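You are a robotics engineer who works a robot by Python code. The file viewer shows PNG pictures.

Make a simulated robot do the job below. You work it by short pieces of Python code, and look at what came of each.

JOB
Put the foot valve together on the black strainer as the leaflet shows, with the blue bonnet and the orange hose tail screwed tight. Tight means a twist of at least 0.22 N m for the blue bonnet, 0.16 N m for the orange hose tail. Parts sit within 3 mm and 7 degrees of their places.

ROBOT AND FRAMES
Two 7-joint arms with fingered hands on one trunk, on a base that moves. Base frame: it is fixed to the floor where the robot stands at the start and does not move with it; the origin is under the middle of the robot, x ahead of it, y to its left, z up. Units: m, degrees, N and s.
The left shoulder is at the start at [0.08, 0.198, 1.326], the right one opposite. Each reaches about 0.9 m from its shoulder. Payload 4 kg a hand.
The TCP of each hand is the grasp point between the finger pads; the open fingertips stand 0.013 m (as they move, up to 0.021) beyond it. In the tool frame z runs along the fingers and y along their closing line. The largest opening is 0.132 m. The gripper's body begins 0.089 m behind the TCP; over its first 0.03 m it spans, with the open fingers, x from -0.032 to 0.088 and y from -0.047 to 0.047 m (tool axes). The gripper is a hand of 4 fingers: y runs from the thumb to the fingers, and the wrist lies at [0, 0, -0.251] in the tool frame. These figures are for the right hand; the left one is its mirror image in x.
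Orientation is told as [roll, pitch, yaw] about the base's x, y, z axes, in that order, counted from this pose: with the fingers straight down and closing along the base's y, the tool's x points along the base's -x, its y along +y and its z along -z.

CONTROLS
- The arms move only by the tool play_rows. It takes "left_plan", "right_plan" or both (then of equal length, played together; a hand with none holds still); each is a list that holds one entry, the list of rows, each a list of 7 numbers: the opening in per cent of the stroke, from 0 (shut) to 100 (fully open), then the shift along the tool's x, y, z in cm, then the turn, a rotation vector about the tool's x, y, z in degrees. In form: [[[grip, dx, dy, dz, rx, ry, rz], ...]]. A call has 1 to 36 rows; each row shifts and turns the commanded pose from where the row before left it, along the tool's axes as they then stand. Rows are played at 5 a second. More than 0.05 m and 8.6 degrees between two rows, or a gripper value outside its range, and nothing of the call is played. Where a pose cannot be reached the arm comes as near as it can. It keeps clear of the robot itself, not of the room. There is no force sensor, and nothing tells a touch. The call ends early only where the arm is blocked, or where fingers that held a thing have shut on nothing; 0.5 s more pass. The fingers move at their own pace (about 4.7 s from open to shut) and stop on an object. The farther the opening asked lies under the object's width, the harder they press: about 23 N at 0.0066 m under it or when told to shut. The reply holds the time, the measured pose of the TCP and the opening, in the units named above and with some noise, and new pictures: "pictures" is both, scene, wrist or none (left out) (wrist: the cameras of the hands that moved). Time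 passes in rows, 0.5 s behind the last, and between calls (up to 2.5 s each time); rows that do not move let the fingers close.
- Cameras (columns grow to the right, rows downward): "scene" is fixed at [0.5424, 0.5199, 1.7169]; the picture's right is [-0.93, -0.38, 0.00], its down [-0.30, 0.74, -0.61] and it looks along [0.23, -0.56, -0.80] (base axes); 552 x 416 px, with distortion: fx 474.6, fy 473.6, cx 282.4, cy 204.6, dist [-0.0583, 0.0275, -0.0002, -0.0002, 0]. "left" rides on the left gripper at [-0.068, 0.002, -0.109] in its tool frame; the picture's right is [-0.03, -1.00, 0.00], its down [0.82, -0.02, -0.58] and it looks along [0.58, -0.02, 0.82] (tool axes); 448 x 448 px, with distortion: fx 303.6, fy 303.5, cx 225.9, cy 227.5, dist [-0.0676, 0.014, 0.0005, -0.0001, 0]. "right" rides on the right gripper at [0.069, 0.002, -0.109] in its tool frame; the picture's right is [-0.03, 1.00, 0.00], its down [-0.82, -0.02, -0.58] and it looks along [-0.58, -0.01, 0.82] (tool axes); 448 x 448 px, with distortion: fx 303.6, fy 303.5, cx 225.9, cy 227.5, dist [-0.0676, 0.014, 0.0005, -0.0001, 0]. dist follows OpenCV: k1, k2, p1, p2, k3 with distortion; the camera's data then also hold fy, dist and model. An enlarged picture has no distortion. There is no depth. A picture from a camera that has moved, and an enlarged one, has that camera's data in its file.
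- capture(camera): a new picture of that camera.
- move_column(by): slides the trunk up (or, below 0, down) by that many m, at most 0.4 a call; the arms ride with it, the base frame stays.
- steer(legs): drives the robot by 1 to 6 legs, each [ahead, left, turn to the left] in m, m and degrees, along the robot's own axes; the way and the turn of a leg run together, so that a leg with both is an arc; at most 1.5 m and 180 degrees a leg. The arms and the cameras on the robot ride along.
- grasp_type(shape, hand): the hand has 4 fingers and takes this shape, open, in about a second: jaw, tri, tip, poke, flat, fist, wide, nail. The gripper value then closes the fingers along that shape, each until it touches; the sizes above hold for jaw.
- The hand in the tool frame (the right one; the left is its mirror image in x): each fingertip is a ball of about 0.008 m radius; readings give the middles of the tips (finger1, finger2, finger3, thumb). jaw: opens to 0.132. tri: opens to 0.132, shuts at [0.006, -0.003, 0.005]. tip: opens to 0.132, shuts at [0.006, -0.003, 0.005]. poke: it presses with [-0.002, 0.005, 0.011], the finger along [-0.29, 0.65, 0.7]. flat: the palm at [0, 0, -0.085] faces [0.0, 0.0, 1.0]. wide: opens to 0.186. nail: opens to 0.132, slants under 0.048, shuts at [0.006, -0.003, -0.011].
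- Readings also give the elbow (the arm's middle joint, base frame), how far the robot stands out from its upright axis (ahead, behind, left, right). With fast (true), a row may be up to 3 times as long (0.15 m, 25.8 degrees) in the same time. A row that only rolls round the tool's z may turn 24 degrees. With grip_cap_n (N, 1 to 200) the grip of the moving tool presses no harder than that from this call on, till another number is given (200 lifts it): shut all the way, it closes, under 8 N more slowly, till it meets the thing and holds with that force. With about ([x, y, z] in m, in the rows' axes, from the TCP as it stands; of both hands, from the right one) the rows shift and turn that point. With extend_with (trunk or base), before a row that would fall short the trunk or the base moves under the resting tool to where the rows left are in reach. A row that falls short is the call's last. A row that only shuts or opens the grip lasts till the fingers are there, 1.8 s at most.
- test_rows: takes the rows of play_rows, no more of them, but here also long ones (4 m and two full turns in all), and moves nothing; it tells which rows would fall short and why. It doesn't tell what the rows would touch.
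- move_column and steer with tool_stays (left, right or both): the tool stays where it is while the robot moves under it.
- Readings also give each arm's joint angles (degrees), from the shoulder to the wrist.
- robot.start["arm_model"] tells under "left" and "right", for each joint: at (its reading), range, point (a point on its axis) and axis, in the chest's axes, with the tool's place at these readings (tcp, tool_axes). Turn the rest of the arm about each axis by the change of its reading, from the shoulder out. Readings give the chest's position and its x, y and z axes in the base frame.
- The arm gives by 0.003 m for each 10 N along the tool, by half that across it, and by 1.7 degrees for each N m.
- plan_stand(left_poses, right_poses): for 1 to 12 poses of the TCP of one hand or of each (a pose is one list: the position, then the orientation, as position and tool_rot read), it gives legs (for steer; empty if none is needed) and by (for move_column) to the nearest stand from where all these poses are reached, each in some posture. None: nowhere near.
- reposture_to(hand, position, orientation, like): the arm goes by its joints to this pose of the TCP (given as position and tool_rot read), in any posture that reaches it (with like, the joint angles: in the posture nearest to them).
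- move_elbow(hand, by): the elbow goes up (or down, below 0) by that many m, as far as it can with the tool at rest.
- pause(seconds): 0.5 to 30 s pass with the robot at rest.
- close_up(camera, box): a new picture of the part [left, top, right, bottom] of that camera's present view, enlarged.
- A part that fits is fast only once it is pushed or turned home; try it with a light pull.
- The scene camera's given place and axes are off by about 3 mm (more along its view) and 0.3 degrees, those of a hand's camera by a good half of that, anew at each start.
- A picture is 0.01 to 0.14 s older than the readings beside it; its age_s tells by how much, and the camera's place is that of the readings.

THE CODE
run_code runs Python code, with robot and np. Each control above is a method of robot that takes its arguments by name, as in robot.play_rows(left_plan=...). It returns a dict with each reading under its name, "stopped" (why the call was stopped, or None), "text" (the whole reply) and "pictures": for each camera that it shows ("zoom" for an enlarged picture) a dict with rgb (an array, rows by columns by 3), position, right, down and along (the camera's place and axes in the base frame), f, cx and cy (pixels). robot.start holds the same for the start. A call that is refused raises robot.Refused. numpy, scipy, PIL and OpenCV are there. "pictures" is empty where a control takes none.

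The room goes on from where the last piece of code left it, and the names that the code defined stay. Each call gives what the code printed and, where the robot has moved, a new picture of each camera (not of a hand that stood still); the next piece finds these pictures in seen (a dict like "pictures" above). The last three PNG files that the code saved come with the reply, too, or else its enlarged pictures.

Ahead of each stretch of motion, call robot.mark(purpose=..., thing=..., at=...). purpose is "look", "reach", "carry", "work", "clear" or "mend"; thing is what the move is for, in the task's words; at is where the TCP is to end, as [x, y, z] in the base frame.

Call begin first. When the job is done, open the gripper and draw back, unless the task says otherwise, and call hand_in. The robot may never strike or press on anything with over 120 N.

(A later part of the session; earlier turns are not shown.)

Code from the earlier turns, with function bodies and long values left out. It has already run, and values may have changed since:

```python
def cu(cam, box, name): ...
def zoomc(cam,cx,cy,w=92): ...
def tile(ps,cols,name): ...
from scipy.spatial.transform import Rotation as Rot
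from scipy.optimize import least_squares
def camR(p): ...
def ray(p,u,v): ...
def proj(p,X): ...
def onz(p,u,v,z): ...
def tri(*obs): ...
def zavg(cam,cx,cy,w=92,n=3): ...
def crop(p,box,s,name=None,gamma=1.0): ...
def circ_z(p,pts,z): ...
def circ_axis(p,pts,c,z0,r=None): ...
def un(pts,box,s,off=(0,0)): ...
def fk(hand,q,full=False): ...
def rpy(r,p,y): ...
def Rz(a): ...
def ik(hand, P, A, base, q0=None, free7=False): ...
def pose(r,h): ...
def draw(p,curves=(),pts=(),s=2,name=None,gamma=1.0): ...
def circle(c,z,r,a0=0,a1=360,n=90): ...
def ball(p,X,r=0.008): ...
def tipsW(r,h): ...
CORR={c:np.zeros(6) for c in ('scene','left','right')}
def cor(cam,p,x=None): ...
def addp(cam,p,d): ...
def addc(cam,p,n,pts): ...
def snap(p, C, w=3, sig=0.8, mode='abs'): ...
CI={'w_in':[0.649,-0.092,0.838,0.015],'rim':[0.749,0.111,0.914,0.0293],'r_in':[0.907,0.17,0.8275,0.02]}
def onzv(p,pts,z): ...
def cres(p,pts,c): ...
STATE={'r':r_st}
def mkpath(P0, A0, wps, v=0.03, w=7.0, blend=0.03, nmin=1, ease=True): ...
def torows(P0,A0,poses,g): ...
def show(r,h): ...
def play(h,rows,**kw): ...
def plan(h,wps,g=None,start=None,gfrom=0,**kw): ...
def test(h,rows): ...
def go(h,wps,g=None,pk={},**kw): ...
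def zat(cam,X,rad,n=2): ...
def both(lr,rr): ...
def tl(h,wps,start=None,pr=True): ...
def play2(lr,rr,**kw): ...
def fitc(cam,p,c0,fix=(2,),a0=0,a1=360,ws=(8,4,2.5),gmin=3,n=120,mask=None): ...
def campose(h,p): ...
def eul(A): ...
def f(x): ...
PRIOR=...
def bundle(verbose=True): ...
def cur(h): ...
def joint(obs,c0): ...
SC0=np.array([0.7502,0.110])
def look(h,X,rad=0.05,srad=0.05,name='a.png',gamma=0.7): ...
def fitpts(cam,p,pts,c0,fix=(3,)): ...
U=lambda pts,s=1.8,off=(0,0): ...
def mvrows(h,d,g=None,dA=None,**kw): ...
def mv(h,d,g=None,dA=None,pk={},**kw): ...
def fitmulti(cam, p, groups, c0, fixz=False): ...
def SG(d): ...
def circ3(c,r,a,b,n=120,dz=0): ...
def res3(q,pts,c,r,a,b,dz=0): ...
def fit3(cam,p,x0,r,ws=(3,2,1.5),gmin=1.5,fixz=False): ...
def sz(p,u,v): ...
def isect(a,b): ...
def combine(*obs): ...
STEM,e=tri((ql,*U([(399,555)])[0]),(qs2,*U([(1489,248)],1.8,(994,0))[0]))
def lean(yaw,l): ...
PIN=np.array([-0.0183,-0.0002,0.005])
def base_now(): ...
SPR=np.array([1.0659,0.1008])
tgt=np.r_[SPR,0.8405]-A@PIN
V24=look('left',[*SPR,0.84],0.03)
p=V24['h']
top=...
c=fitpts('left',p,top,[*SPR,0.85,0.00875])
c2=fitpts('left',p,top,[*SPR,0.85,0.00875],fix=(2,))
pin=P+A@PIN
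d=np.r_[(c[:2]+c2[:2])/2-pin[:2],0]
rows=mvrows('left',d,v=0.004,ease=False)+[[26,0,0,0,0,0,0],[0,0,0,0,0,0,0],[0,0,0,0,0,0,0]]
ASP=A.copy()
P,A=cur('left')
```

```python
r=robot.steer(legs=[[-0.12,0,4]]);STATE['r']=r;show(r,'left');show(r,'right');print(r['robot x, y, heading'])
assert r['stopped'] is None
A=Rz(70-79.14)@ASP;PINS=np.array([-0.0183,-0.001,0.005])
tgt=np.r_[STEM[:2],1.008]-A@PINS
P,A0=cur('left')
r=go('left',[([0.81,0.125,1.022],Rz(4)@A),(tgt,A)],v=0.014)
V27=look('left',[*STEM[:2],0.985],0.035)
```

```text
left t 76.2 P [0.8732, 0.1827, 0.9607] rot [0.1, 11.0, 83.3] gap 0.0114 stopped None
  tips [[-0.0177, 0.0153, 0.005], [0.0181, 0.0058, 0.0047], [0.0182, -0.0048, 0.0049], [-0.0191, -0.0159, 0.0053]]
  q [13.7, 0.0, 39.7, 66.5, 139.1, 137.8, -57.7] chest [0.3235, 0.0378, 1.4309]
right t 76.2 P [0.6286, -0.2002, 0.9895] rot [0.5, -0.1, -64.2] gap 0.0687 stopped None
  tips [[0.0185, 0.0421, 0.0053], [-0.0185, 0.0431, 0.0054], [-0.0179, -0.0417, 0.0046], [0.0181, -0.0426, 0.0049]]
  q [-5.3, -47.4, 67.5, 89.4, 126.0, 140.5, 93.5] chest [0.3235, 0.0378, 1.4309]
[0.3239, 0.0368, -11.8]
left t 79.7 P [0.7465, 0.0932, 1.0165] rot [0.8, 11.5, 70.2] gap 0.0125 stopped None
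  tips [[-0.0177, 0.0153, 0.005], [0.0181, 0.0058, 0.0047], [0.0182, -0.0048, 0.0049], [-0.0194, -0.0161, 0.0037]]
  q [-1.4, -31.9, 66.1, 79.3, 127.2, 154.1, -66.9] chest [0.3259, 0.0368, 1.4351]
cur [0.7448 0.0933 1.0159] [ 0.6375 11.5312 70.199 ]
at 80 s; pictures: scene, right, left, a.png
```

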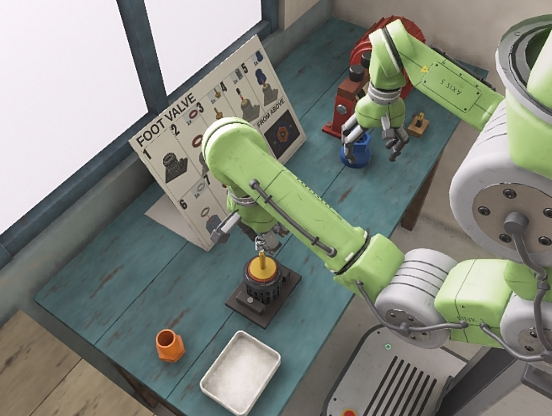

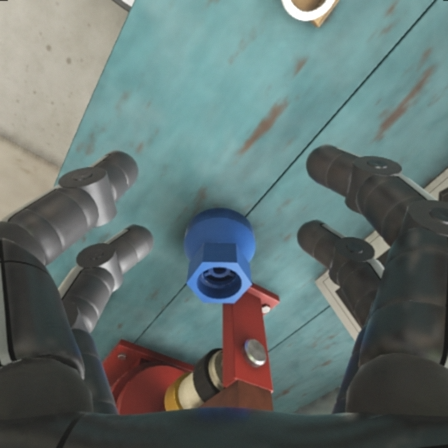

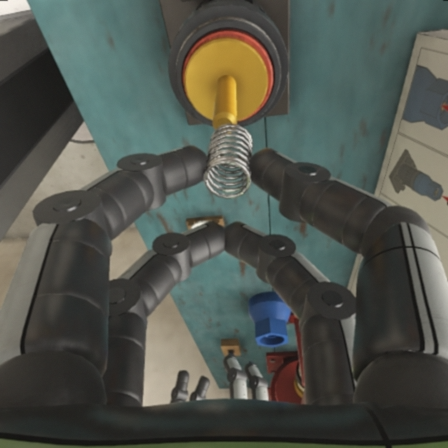

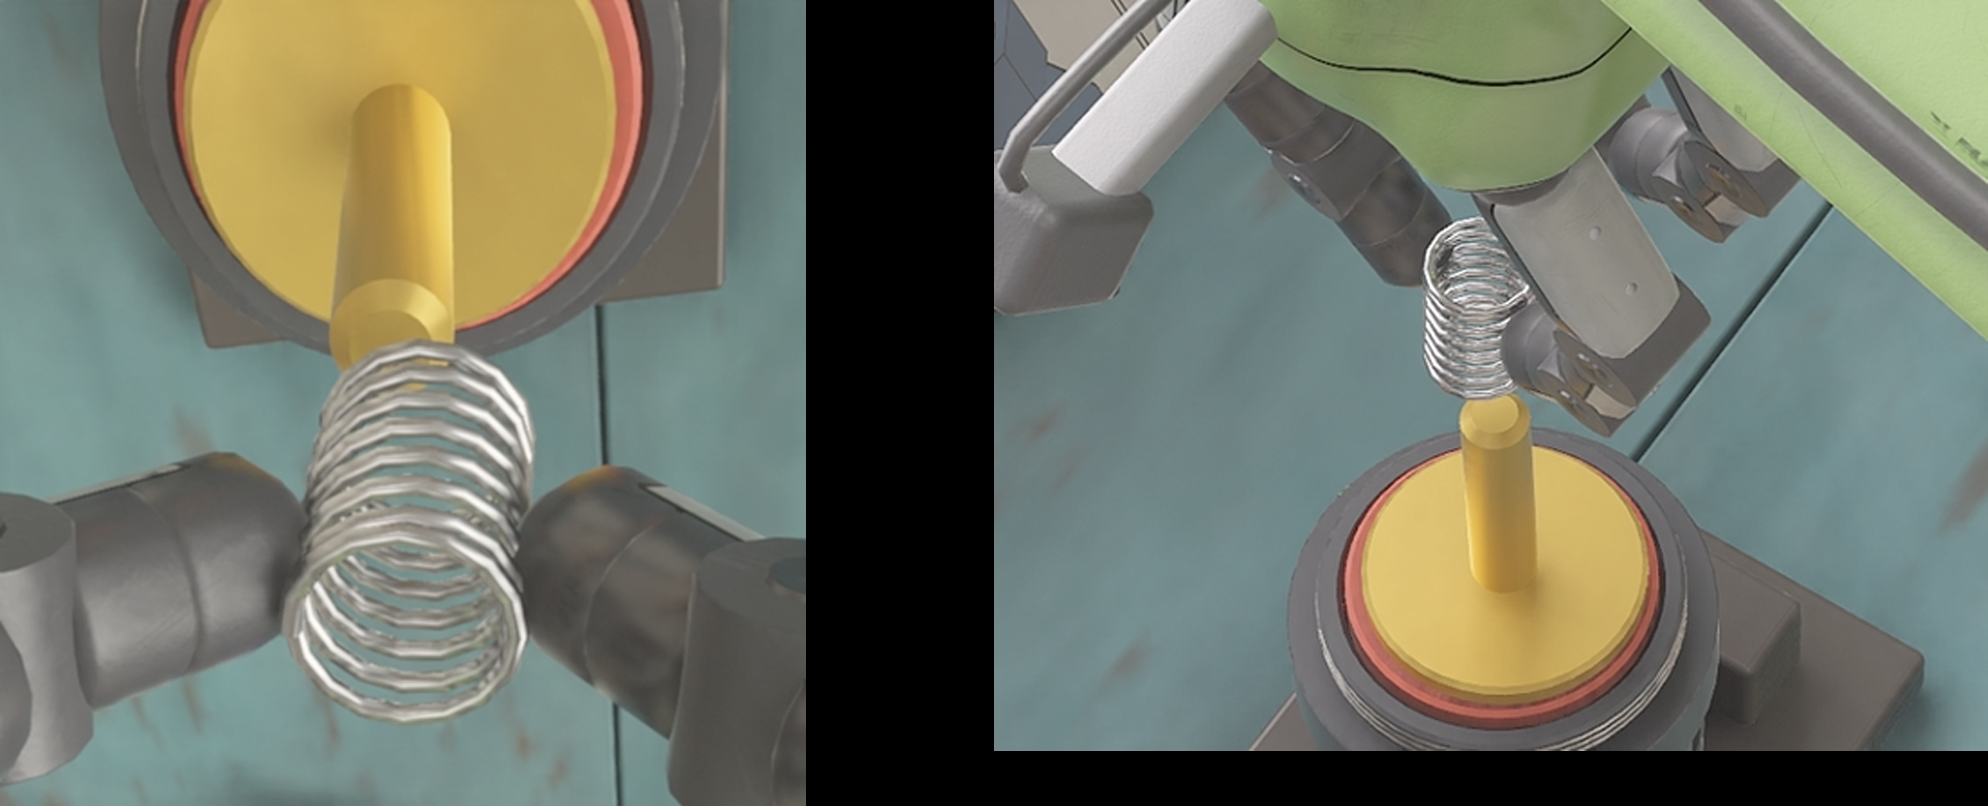

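```python
V27['R']=zavg('right',220,256,110,2);V27['fullR']=seen['right']
p=V27['h'];p2=V27['sc'];ql=cor('left',p);q2=cor('scene',p2);O=(994,0)
ct=fitpts('left',p,U([(290,625),(305,580),(346,548),(406,536),(466,552),(506,590),(521,637),(504,679),(462,710),(402,720),(344,706),(303,672)]),[*STEM[:2],1.016,0.00875])
cb=fitpts('left',p,U([(323,410),(340,378),(372,355),(422,346),(472,357),(510,387),(529,428)]),[*STEM[:2],ct[2]-0.0272,0.00875],fix=(2,3))
cst=fitpts('left',p,U([(329,335),(345,297),(392,278),(438,297),(455,335)]),[*STEM[:2],0.971,0.006],fix=(2,3))
ct2=fitpts('scene',p2,U([(1426,268),(1436,240),(1470,220),(1440,298),(1480,311),(1520,296)],1.8,O),[*STEM[:2],ct[2],0.00875],fix=(2,3))
cb2=fitpts('scene',p2,U([(1427,355),(1438,380),(1460,394),(1482,397),(1510,390)],1.8,O),[*STEM[:2],cb[2],0.00875],fix=(2,3))
cst2=fitpts('scene',p2,U([(1460,420),(1470,441),(1496,450),(1522,440),(1532,418)],1.8,O),[*STEM[:2],0.971,0.006],fix=(2,3))
for n,a,b in (('top',ct-cst,ct2-cst2),('bot',cb-cst,cb2-cst2)): print(n,a[:3]*1000,b[:3]*1000,combine((ql['position'],a),(q2['position'],b))*1000)
```

```text
pts [0.7495 0.1094 1.0159 0.0088] rms 0.091
  pts [0.7508 0.1094 0.9888 0.0088] rms 0.251
  pts [0.7479 0.1102 0.971  0.006 ] rms 0.016
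  pts [0.7506 0.1091 1.0159 0.0088] rms 0.101
  pts [0.7516 0.1091 0.9888 0.0088] rms 0.111
  pts [0.7489 0.1103 0.971  0.006 ] rms 0.050
top [ 1.629  -0.7791 44.9531] [ 1.7605 -1.2103 44.9531] [ 1.5936 -0.8824]
bot [ 2.9394 -0.7899 17.7531] [ 2.7483 -1.2392 17.7531] [ 2.7704 -1.2826]
at 80 s; pictures: 535_zoom.png, 536_zoom.png
```

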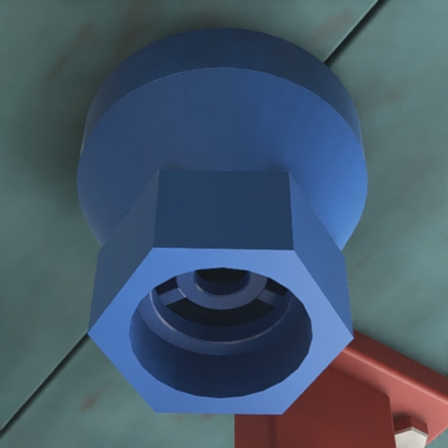

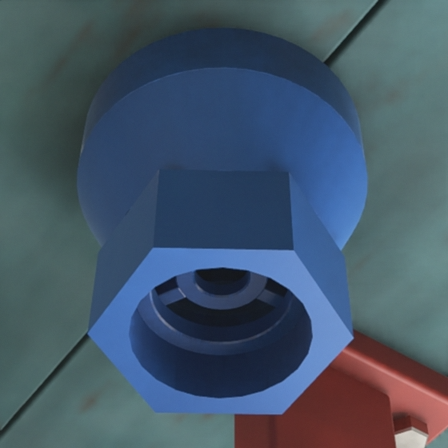

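```python
P,A=cur('left');C=(ct[:3]+cb[:3])/2;dA=Rot.from_rotvec(np.radians([0.4,2.4,0])).as_matrix()
d=(dA@(P-C)+C-P)+[-0.0022,0.001,-0.0125]
r=mv('left',d,dA=dA,v=0.004)
V28=look('left',[*STEM[:2],0.98],0.03)
```

```text
left t 81.1 P [0.7448, 0.093, 1.0044] rot [2.8, 12.2, 70.7] gap 0.0125 stopped None
  tips [[-0.0177, 0.0153, 0.005], [0.0181, 0.0058, 0.0047], [0.0182, -0.0048, 0.0049], [-0.0194, -0.0161, 0.0037]]
  q [-1.1, -30.2, 64.9, 76.9, 127.6, 154.1, -67.1] chest [0.3258, 0.0367, 1.4351]
cur [0.7438 0.094  1.0041] [ 2.8087 12.0906 70.6484]
at 81 s; pictures: scene, left, a.png
```

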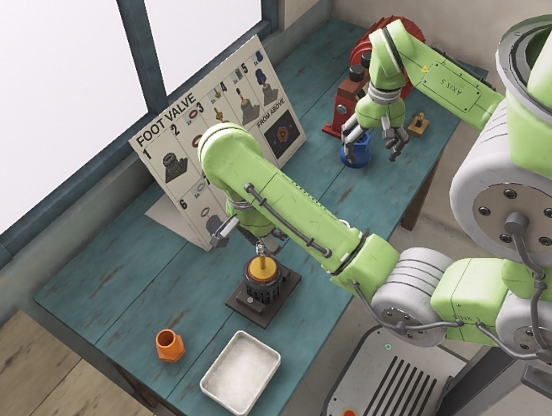

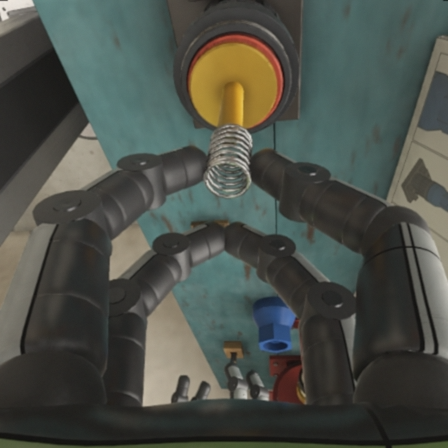

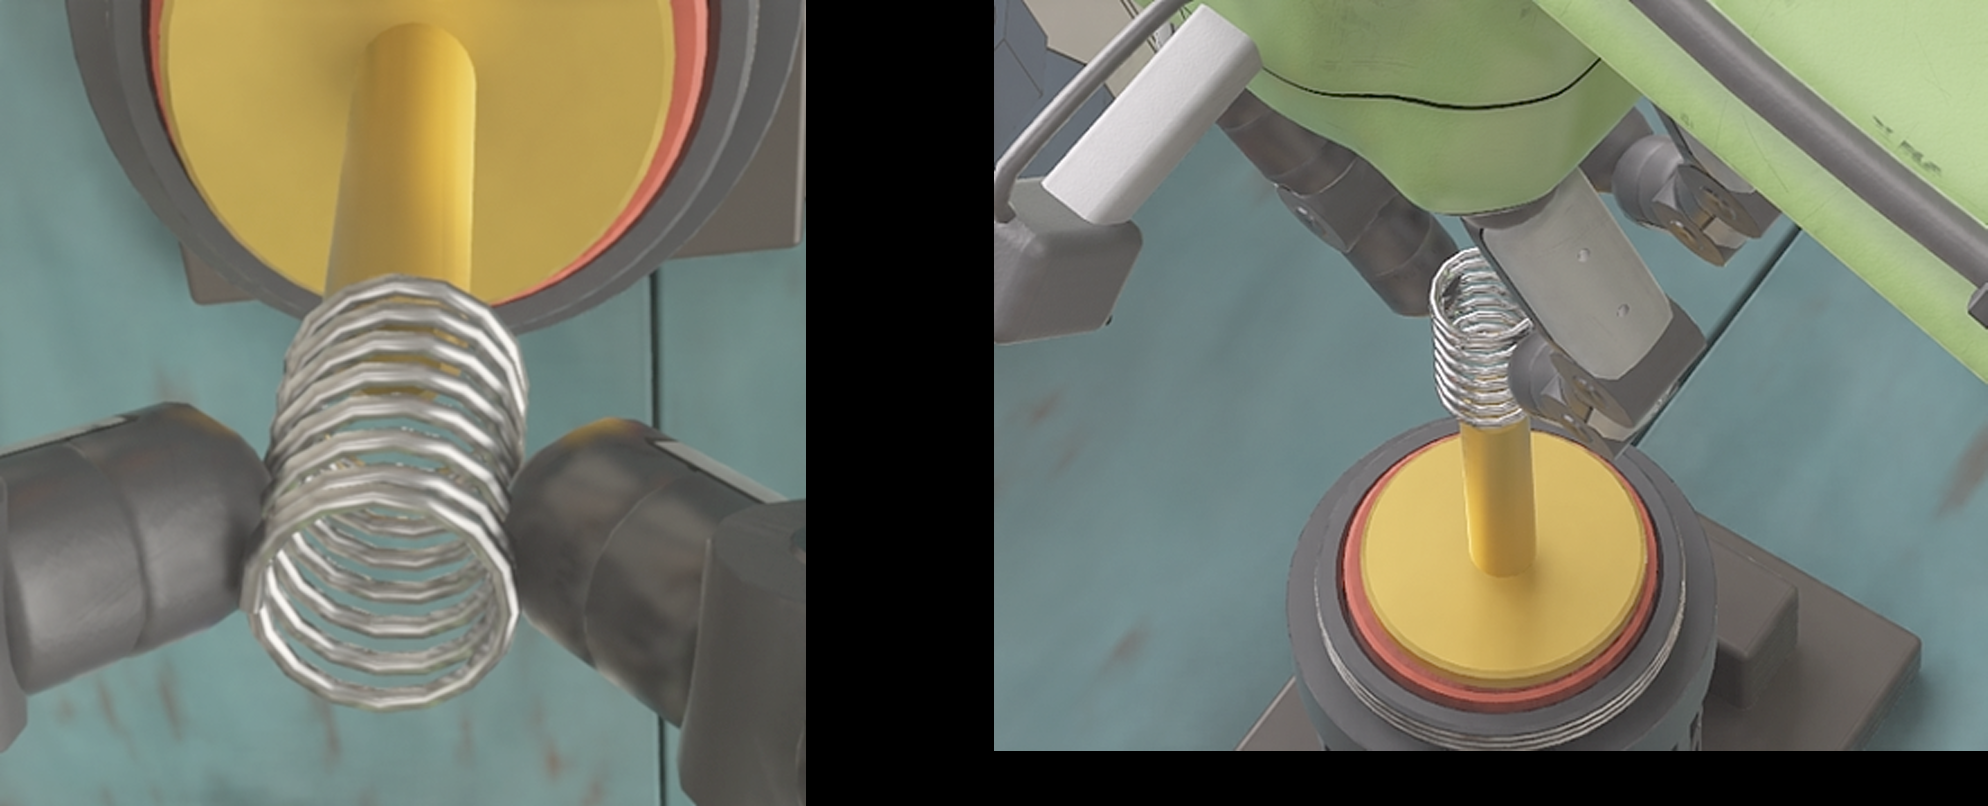

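```python
rows=mvrows('left',[-0.001,-0.0004,-0.002],v=0.004,ease=False)+mvrows('left',[0,0,-0.022],v=0.004)
r=play('left',rows)
V29=look('left',[*STEM[:2],0.96],0.035)
```

```text
left t 83.3 P [0.7426, 0.0933, 0.9792] rot [2.8, 12.0, 70.8] gap 0.0125 stopped None
  tips [[-0.0177, 0.0153, 0.005], [0.0181, 0.0058, 0.0047], [0.0182, -0.0048, 0.0049], [-0.0194, -0.0161, 0.0037]]
  q [-1.3, -27.9, 57.9, 79.3, 131.8, 148.6, -62.8] chest [0.3258, 0.0368, 1.4351]
cur [0.7426 0.0947 0.9795] [ 2.7673 11.94   70.7981]
at 83 s; pictures: scene, left, a.png
```

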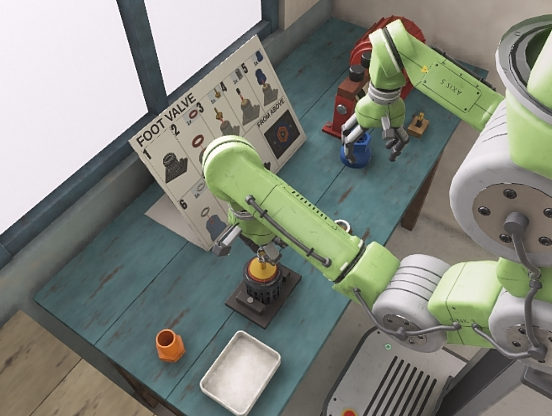

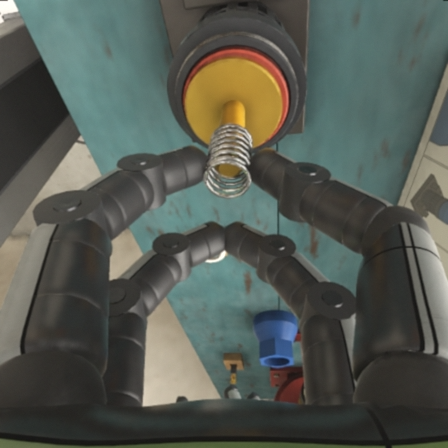

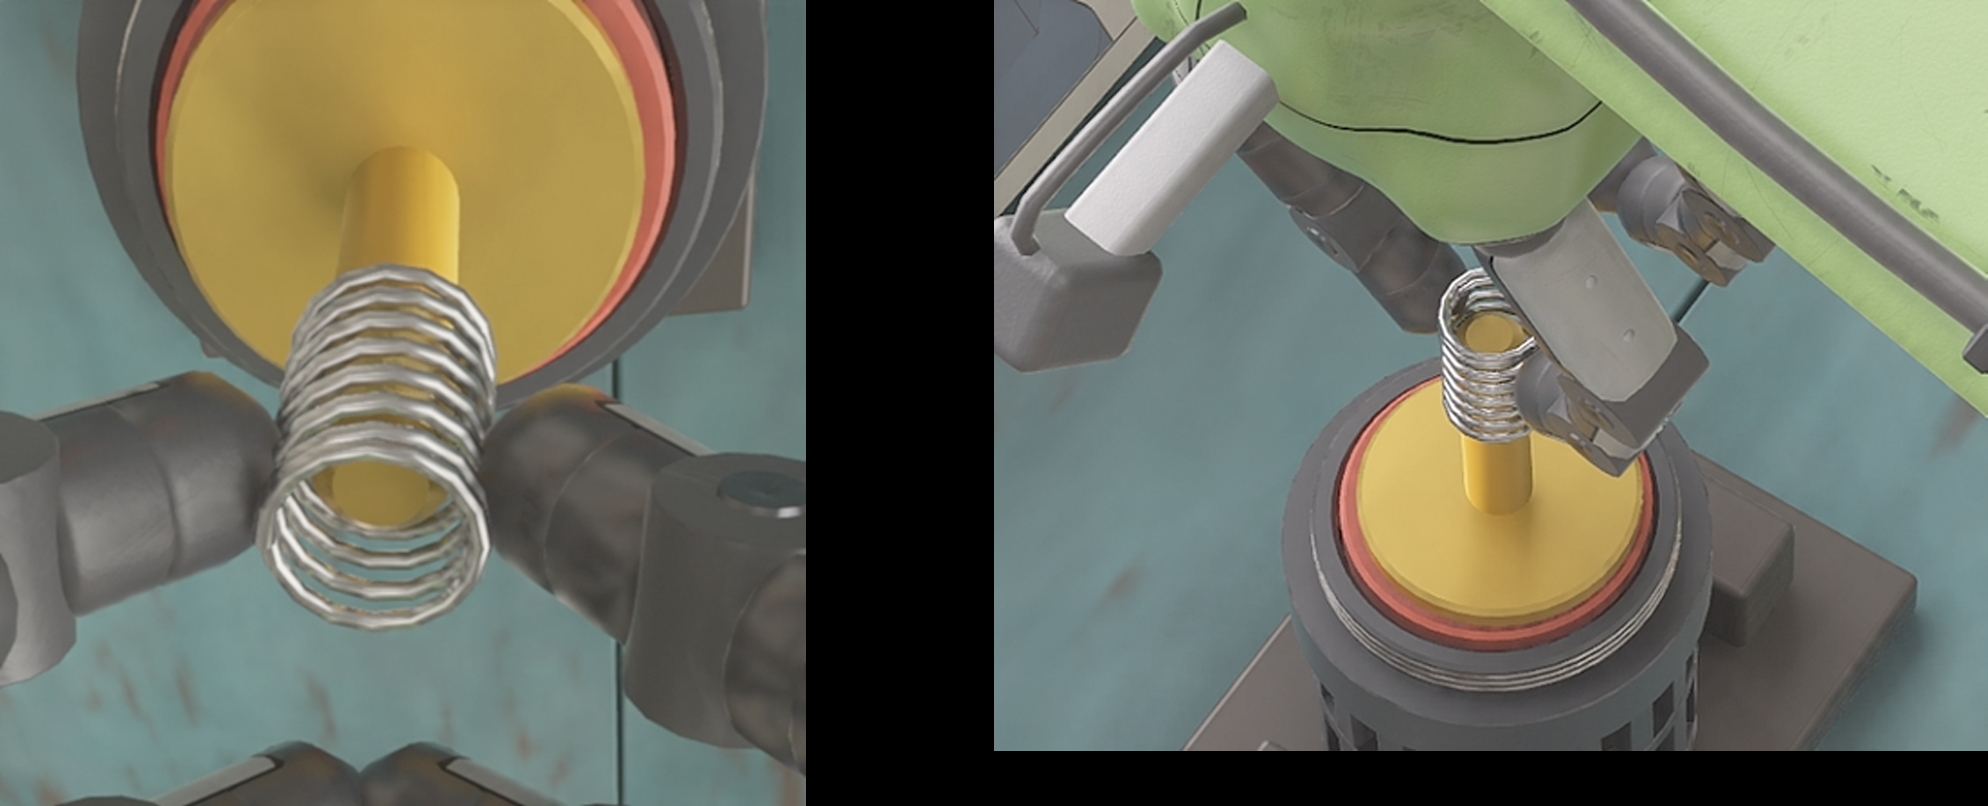

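```python
r=mv('left',[0.0002,0,-0.029],v=0.005)
robot.mark(purpose='clear',thing='spring',at=[0.743,0.094,1.01])
r=play('left',[[30,0,0,0,0,0,0]])
V30=look('left',[*STEM[:2],0.94],0.045)
```

```text
left t 86.1 P [0.7429, 0.0939, 0.9506] rot [2.7, 11.7, 70.6] gap 0.0125 stopped None
  tips [[-0.0177, 0.0153, 0.005], [0.0181, 0.0058, 0.0047], [0.0182, -0.0048, 0.0049], [-0.0194, -0.0161, 0.0037]]
  q [-1.3, -25.3, 50.9, 80.5, 136.9, 141.7, -58.1] chest [0.3257, 0.0367, 1.4352]
left t 87.6 P [0.7431, 0.0947, 0.9495] rot [2.8, 11.7, 70.6] gap 0.039 stopped None
  tips [[-0.0179, 0.0271, 0.0049], [0.0182, 0.0272, 0.0048], [0.018, -0.0276, 0.0044], [-0.019, -0.0284, 0.0055]]
  q [-1.3, -25.3, 50.8, 80.5, 137.0, 141.6, -58.0] chest [0.3259, 0.0368, 1.4351]
cur [0.7435 0.095  0.9496] [ 2.7754 11.8253 70.6584]
at 88 s; pictures: scene, left, a.png
```

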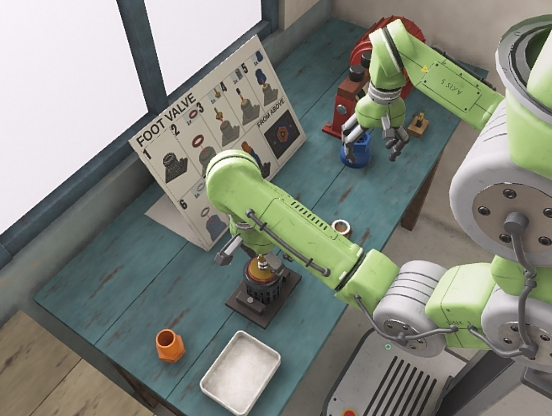

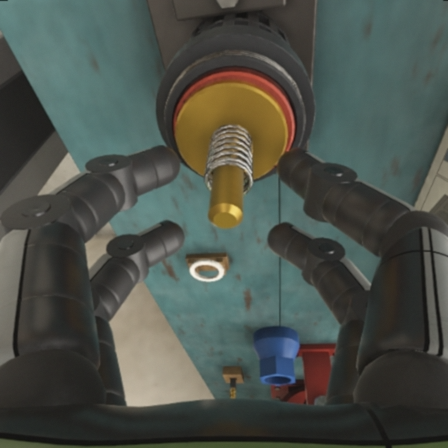

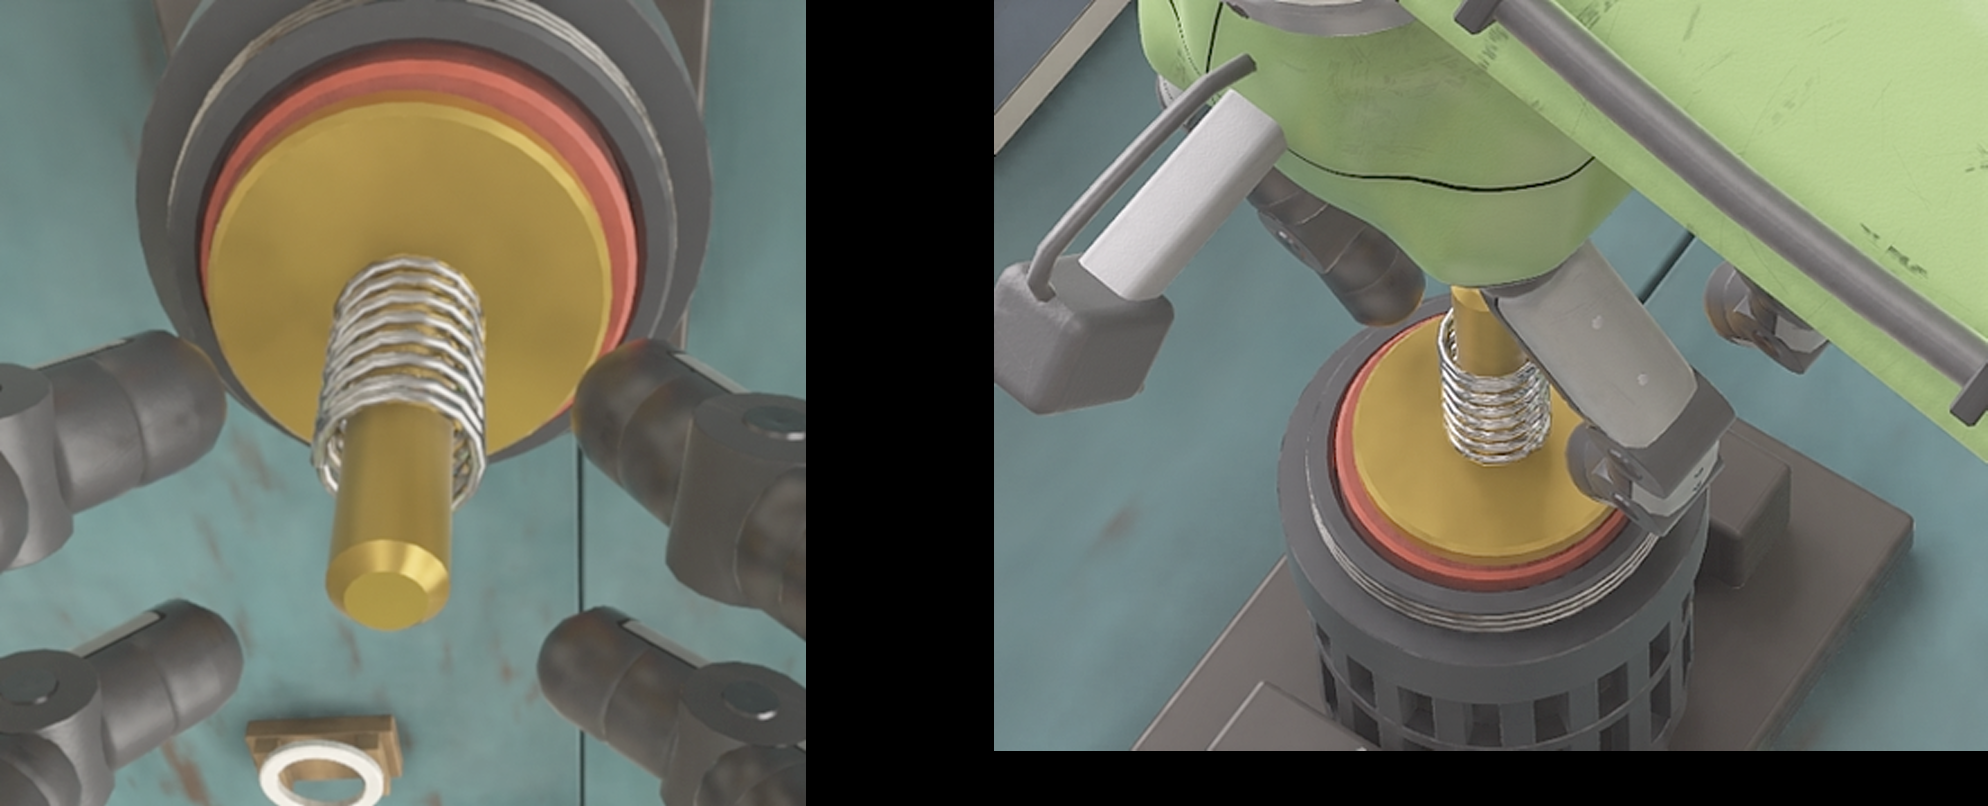

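```python
TPR={};ims=[]
P,A=cur('right');WR=P+np.array(STATE['r']['right_fingertips'])@A.T
for i,X in enumerate(WR):
    p=zat('right',X,0.012,2);TPR[i]=p
    P,A=campose('right',p);ims.append(draw(p,[ball(p,P+A@np.array(STATE['r']['right_fingertips'][i]))],s=1,gamma=0.6))
tile(ims,2,'a.png')
```

```text
at 88 s; pictures: a.png
```

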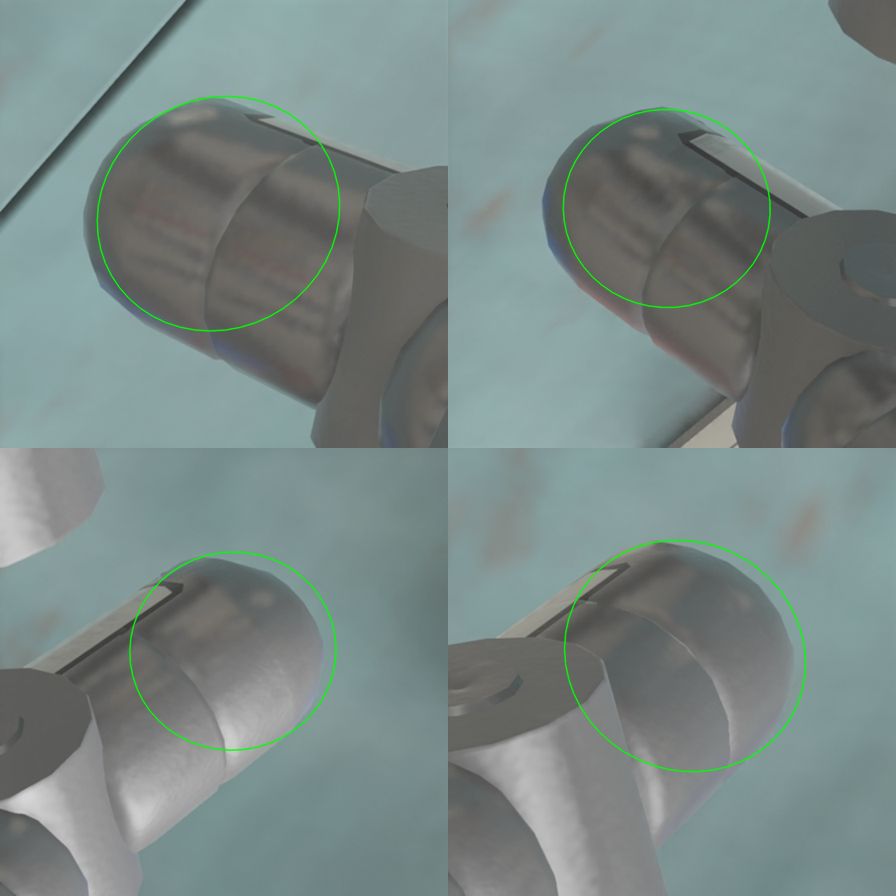

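```python
silR=[[(212,97),(165,102),(121,128),(92,175),(83,215),(88,255),(102,287)],
[(u-448,v) for u,v in [(700,117),(665,107),(620,113),(578,138),(550,175),(543,210),(550,247)]],
[(u,v-448) for u,v in [(175,567),(205,557),(262,567),(297,596),(318,630),(324,660),(318,692),(300,721)]],
[(u-448,v-448) for u,v in [(658,542),(690,546),(738,566),(772,600),(791,640),(793,672),(784,708),(768,733)]]]
P,A=campose('right',TPR[0]);W=P+np.array(STATE['r']['right_fingertips'])@A.T
def f(x):
    res=[]
    for i in range(4):
        q=cor('right',TPR[i],np.r_[x[:3],CORR['right'][3:]])
        for u,v in silR[i]:
            o,d=ray(q,u,v);res.append((np.linalg.norm(np.cross(W[i]-o,d))-x[3])*1000)
    return res
s=least_squares(f,[0,0,0,0.008],x_scale=0.001);print(s.x*1000,np.std(s.fun),CORR['right'])
PRIOR['right']=(s.x[:3],np.r_[0.0005,0.0006,0.001])
addp('right',V27['R'],dict(b142=(153,247),b82=(294,249),b22=(353,338),b322=(283,414),b262=(155,412),b202=(88,333)))
OLD={k:v.copy() for k,v in CORR.items()};OLDCI=dict(CI)
BX,BC=bundle()
NEWR=CORR['right'].copy();CORR.update(OLD);CORR['right']=NEWR;CI.update(OLDCI)
def hexfit(cam,p,pts,z=None,r=None,c0=None):
    q=cor(cam,p)
    if z is None:
        z=least_squares(lambda x:[(circ_z(q,pts,x[0])[1]-r)*1000],[c0],x_scale=0.001).x[0]
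    c,rr_,e=circ_z(q,pts,z)
    a=np.array([np.arctan2(*(onz(q,*u,z)[:2]-c)[::-1]) for u in pts]);ang=np.degrees(np.angle(np.exp(6j*a).mean())/6)%60
    print('  hex',c.round(4),'z %.4f r %.4f ang %.1f e %.2f'%(z,rr_,ang,e*1000));return np.r_[c,z,rr_,ang]
print(np.mean([BX[k] for k in BX if k[0]=='b' and k!='bolt'],0))
hb=hexfit('right',V27['R'],[(153,247),(294,249),(353,338),(283,414),(155,412),(88,333)],r=0.0308,c0=0.894)
BON=np.array([0.6855,-0.3292])
P,A0=cur('left')
lr=plan('left',[(P+[0,0,0.065],A0),([0.86,0.36,0.96],lean(68,12))],g=48,v=0.016,blend=0.02,gfrom=4)
rr=plan('right',[([0.672,-0.31,0.965],rpy(0,0,-68)),([*BON,0.935],rpy(0,0,-68))],g=46,v=0.012,nmin=len(lr))
lr,rr=both(lr,rr);print(len(lr),robot.test_rows(left_plan=[lr],right_plan=[rr])['text'])
```

```text
[ 0.6022 -0.2781  0.4675  8.227 ] 0.19912047527620838 [-0.0004 -0.0011  0.0018  0.0008  0.0033  0.0046]
scene [ 0.2278 -0.0116  3.1176] [ 0.1539  0.0162 -0.039 ]
left [-0.2242 -0.9359 -1.3605] [-0.1663  0.0026  0.0696]
right [ 0.4882 -1.5832  0.4765] [0.0664 0.082  0.3641]
rms 0.7258347204827498 3.0342586169108587
{'r_in': array([0.9069, 0.1675, 0.8282, 0.0203]), 'rim': array([0.7494, 0.1099, 0.9146, 0.0293]), 'w_in': array([ 0.6491, -0.0939,  0.8393,  0.015 ])}
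[ 0.6843 -0.3294  0.8936]
  hex [ 0.6841 -0.3289] z 0.8941 r 0.0308 ang 22.2 e 0.14
25 every row is in reach
left fingertips at the last pose, as now bent (base frame): [[0.841, 0.385, 0.952], [0.828, 0.352, 0.96], [0.879, 0.331, 0.96], [0.892, 0.365, 0.951]]
right fingertips at the last pose, as now bent (base frame): [[0.718, -0.297, 0.929], [0.731, -0.33, 0.929], [0.654, -0.362, 0.929], [0.64, -0.328, 0.929]]
at 88 s; pictures: scene
```

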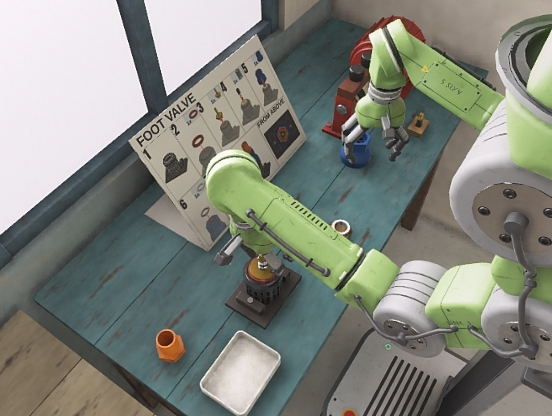

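```python
CORR['right']=np.r_[s.x[0],s.x[1]-0.0003,s.x[2],OLD['right'][3:]]
BON=np.array([0.6845,-0.3292])
rr=plan('right',[([0.672,-0.31,0.965],rpy(0,0,-68)),([*BON,0.925],rpy(0,0,-68))],g=46,v=0.012,nmin=len(lr))
robot.mark(purpose='reach',thing='blue bonnet',at=[0.6845,-0.3292,0.886])
r=play2(lr,rr)
V31=look('right',[*BON,0.885],0.05)
V31['S']=zat('scene',[*SC0,0.94],0.05);V31['L']=zat('left',[*SC0,0.95],0.06)
tile([draw(V31['L'],s=1.6,gamma=.7),draw(V31['S'],s=1.6,gamma=.7)],2,'b.png')
```

```text
left t 93.6 P [0.8585, 0.36, 0.961] rot [0.0, 12.2, 67.9] gap 0.0624 stopped None
  tips [[-0.0181, 0.0405, 0.0047], [0.0178, 0.0395, 0.0052], [0.0174, -0.0387, 0.0051], [-0.0203, -0.0392, 0.0045]]
  q [35.8, 3.3, 52.5, 41.6, 138.7, 134.6, -94.5] chest [0.3278, 0.0374, 1.4353]
right t 93.6 P [0.685, -0.3285, 0.9257] rot [0.1, -0.1, -67.6] gap 0.0599 stopped None
  tips [[0.0178, 0.0366, 0.0048], [-0.0182, 0.0377, 0.0052], [-0.0181, -0.0372, 0.0055], [0.0178, -0.0386, 0.0053]]
  q [14.4, -22.5, 52.0, 71.7, 135.6, 126.2, 87.0] chest [0.3278, 0.0374, 1.4353]
cur [ 0.6856 -0.3291  0.9256] [  0.1045  -0.0447 -67.6559]
at 94 s; pictures: scene, right, left, a.png, b.png
```

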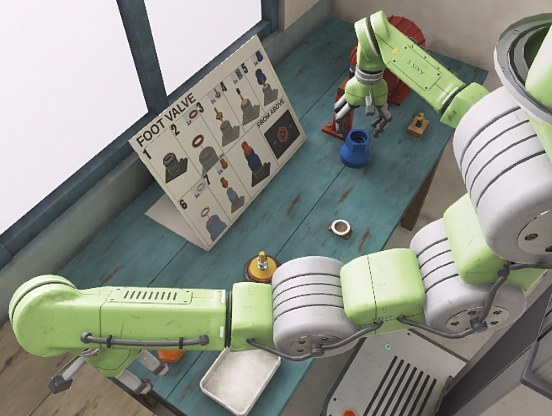

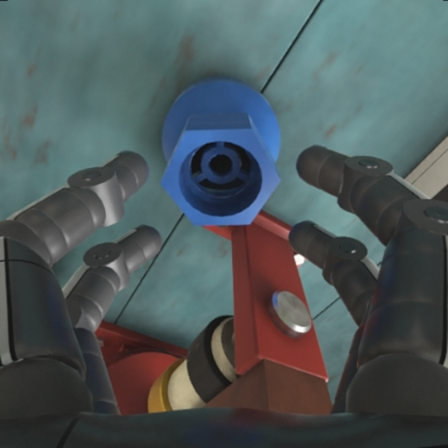

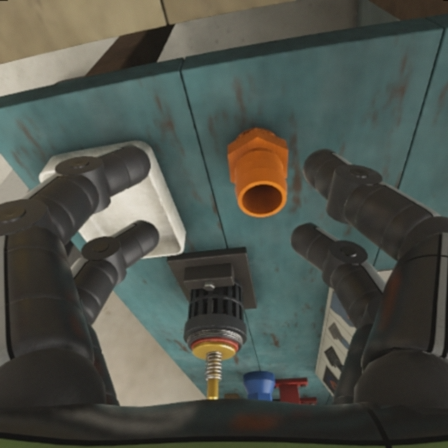

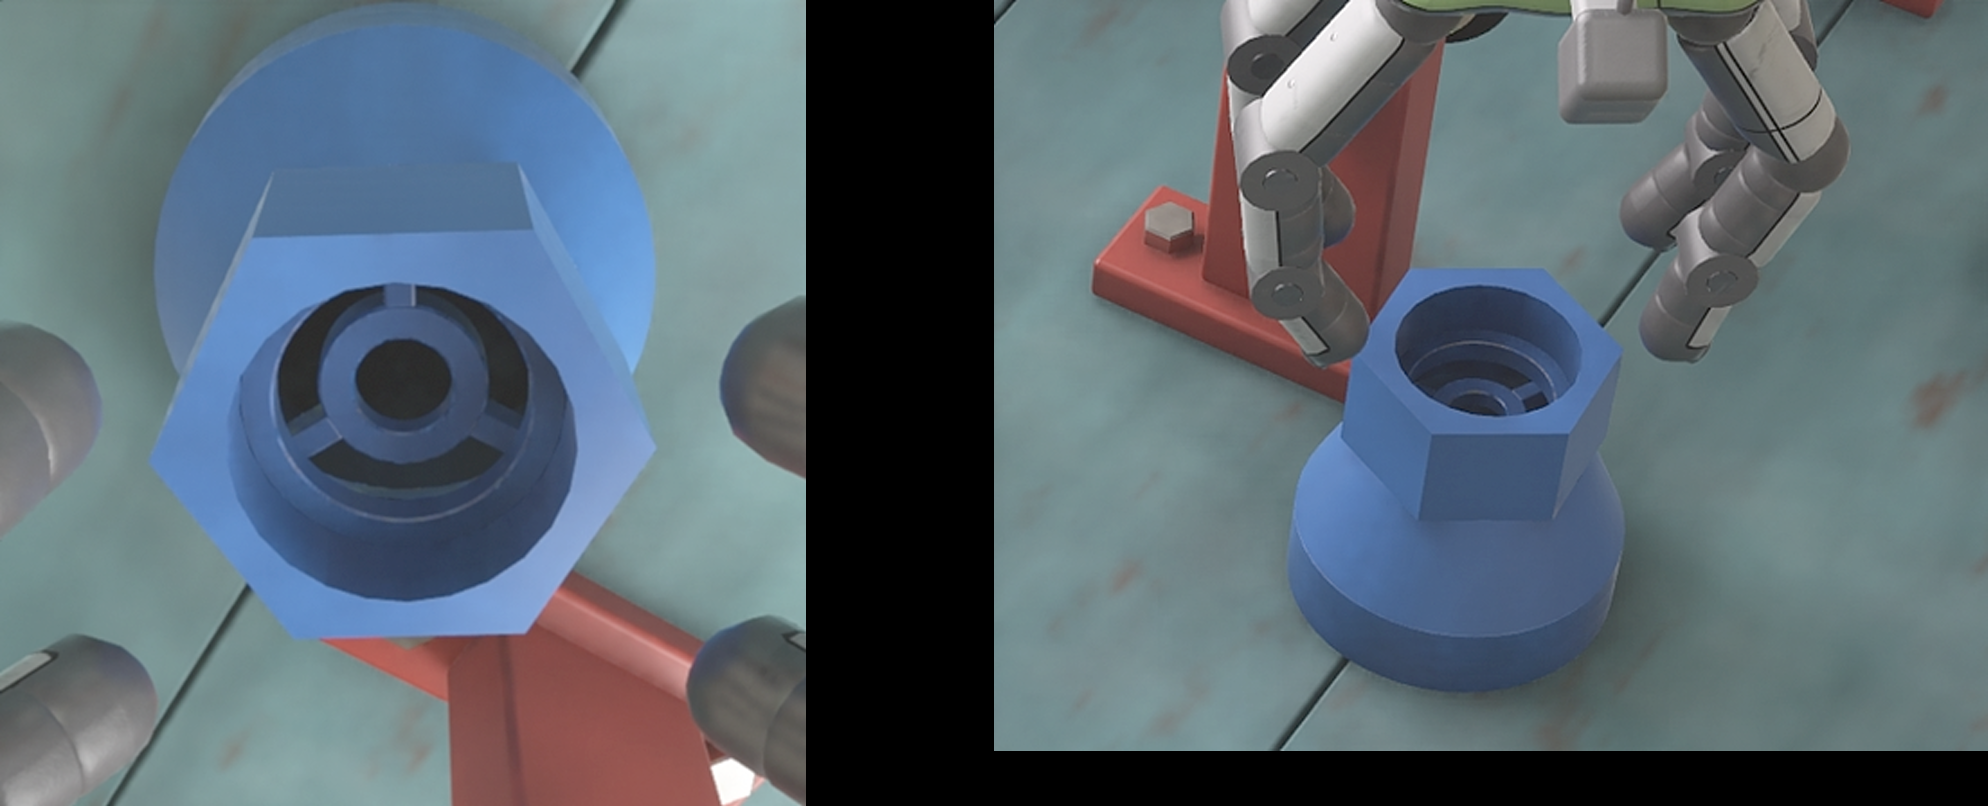

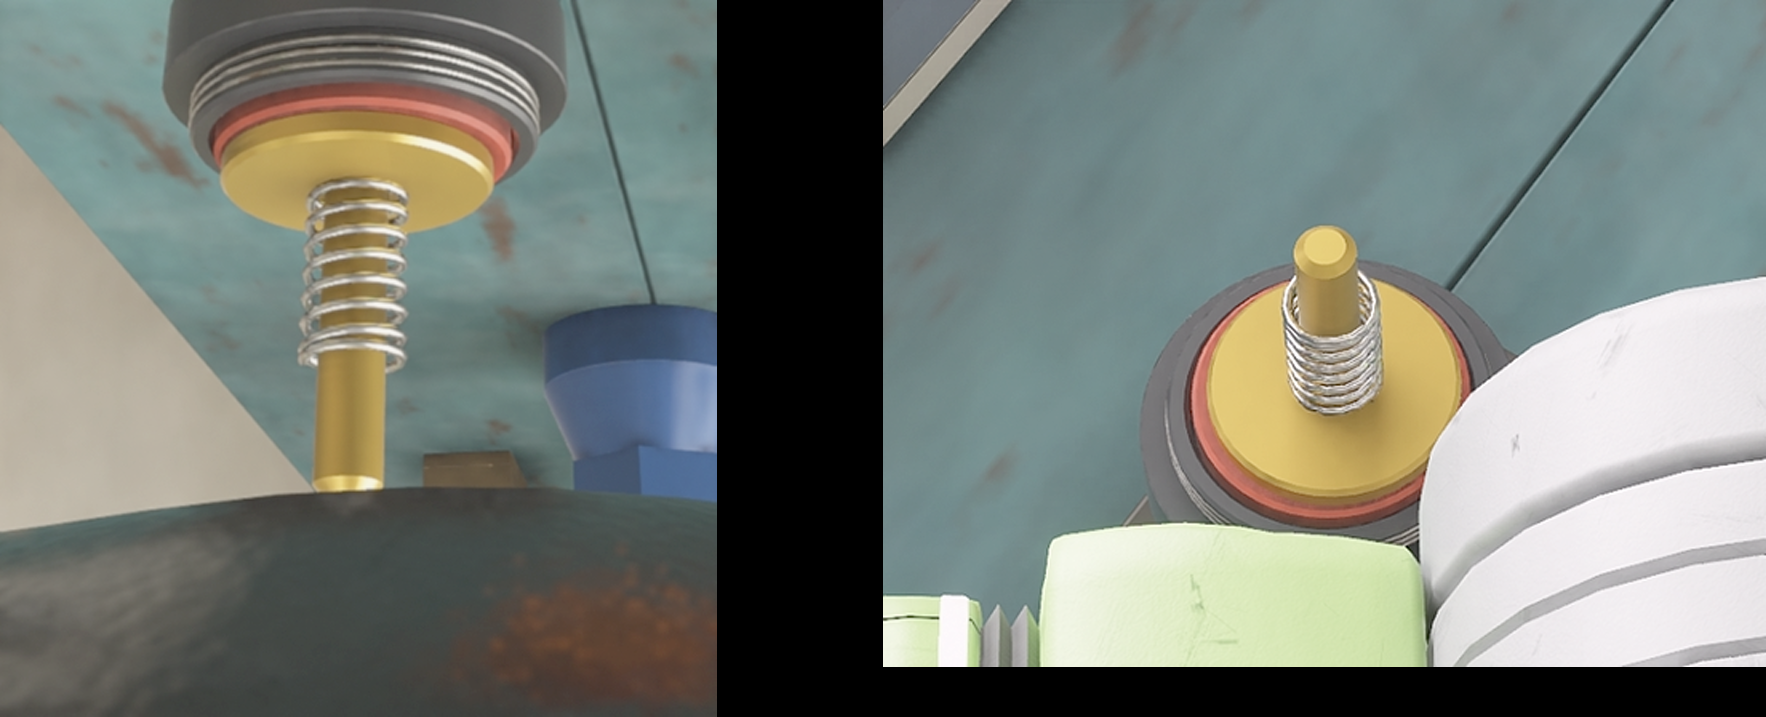

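```python
V31['tail']=zavg('left',259,172,100,2)
p=V31['h'];qr=cor('right',p)
HEXP=U([(254,237),(532,229),(656,447),(526,634),(297,639),(150,459)])
hb=hexfit('right',p,HEXP,r=0.0308,c0=0.894)
print('guide out',circ_axis(qr,U([(318,385),(345,328),(403,305),(463,328),(490,385),(463,442),(403,463),(345,442)]),hb[:2],0.875))
print('guide in',circ_axis(qr,U([(355,385),(370,352),(403,338),(437,352),(452,385),(437,419),(403,432),(370,419)]),hb[:2],0.875))
print('seat in',circ_axis(qr,U([(270,405),(305,482),(403,521),(500,480),(535,400)]),hb[:2],0.875))
print('bore',circ_axis(qr,U([(228,450),(275,335),(403,283),(530,330),(578,445),(525,560),(405,601),(280,560)]),hb[:2],0.89))
P,A=campose('right',p)
d=np.r_[hb[:2],hb[2]-0.009]-P;dA=rpy(0,0,hb[4]-90)@A.T;print(d)
r=mv('right',d,dA=dA,v=0.008)
V32=look('right',[*BON,0.885],0.05)
```

```text
hex [ 0.685  -0.3307] z 0.8947 r 0.0308 ang 22.4 e 0.12
guide out (np.float64(0.8746337945267787), np.float64(0.011409072013665955), np.float64(9.7615732914359e-05))
guide in (np.float64(0.8742352513076923), np.float64(0.0066185547371642815), np.float64(0.00010203023925188773))
seat in (np.float64(0.8803145272145466), np.float64(0.017273872545075893), np.float64(0.0002022118112795519))
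bore (np.float64(0.8948178048908887), np.float64(0.021304569711289755), np.float64(0.00021236644001715674))
[-0.0009 -0.0013 -0.0399]
right t 95.4 P [0.6849, -0.3316, 0.8837] rot [0.1, 0.1, -67.7] gap 0.0601 stopped None
  tips [[0.0178, 0.0366, 0.0048], [-0.0182, 0.0377, 0.0052], [-0.0181, -0.0372, 0.0055], [0.0178, -0.0386, 0.0053]]
  q [14.8, -19.4, 45.1, 70.0, 140.6, 117.6, 91.7] chest [0.3278, 0.0373, 1.4353]
cur [ 0.6847 -0.3304  0.8844] [  0.0933  -0.0166 -67.8323]
at 95 s; pictures: scene, right, a.png
```

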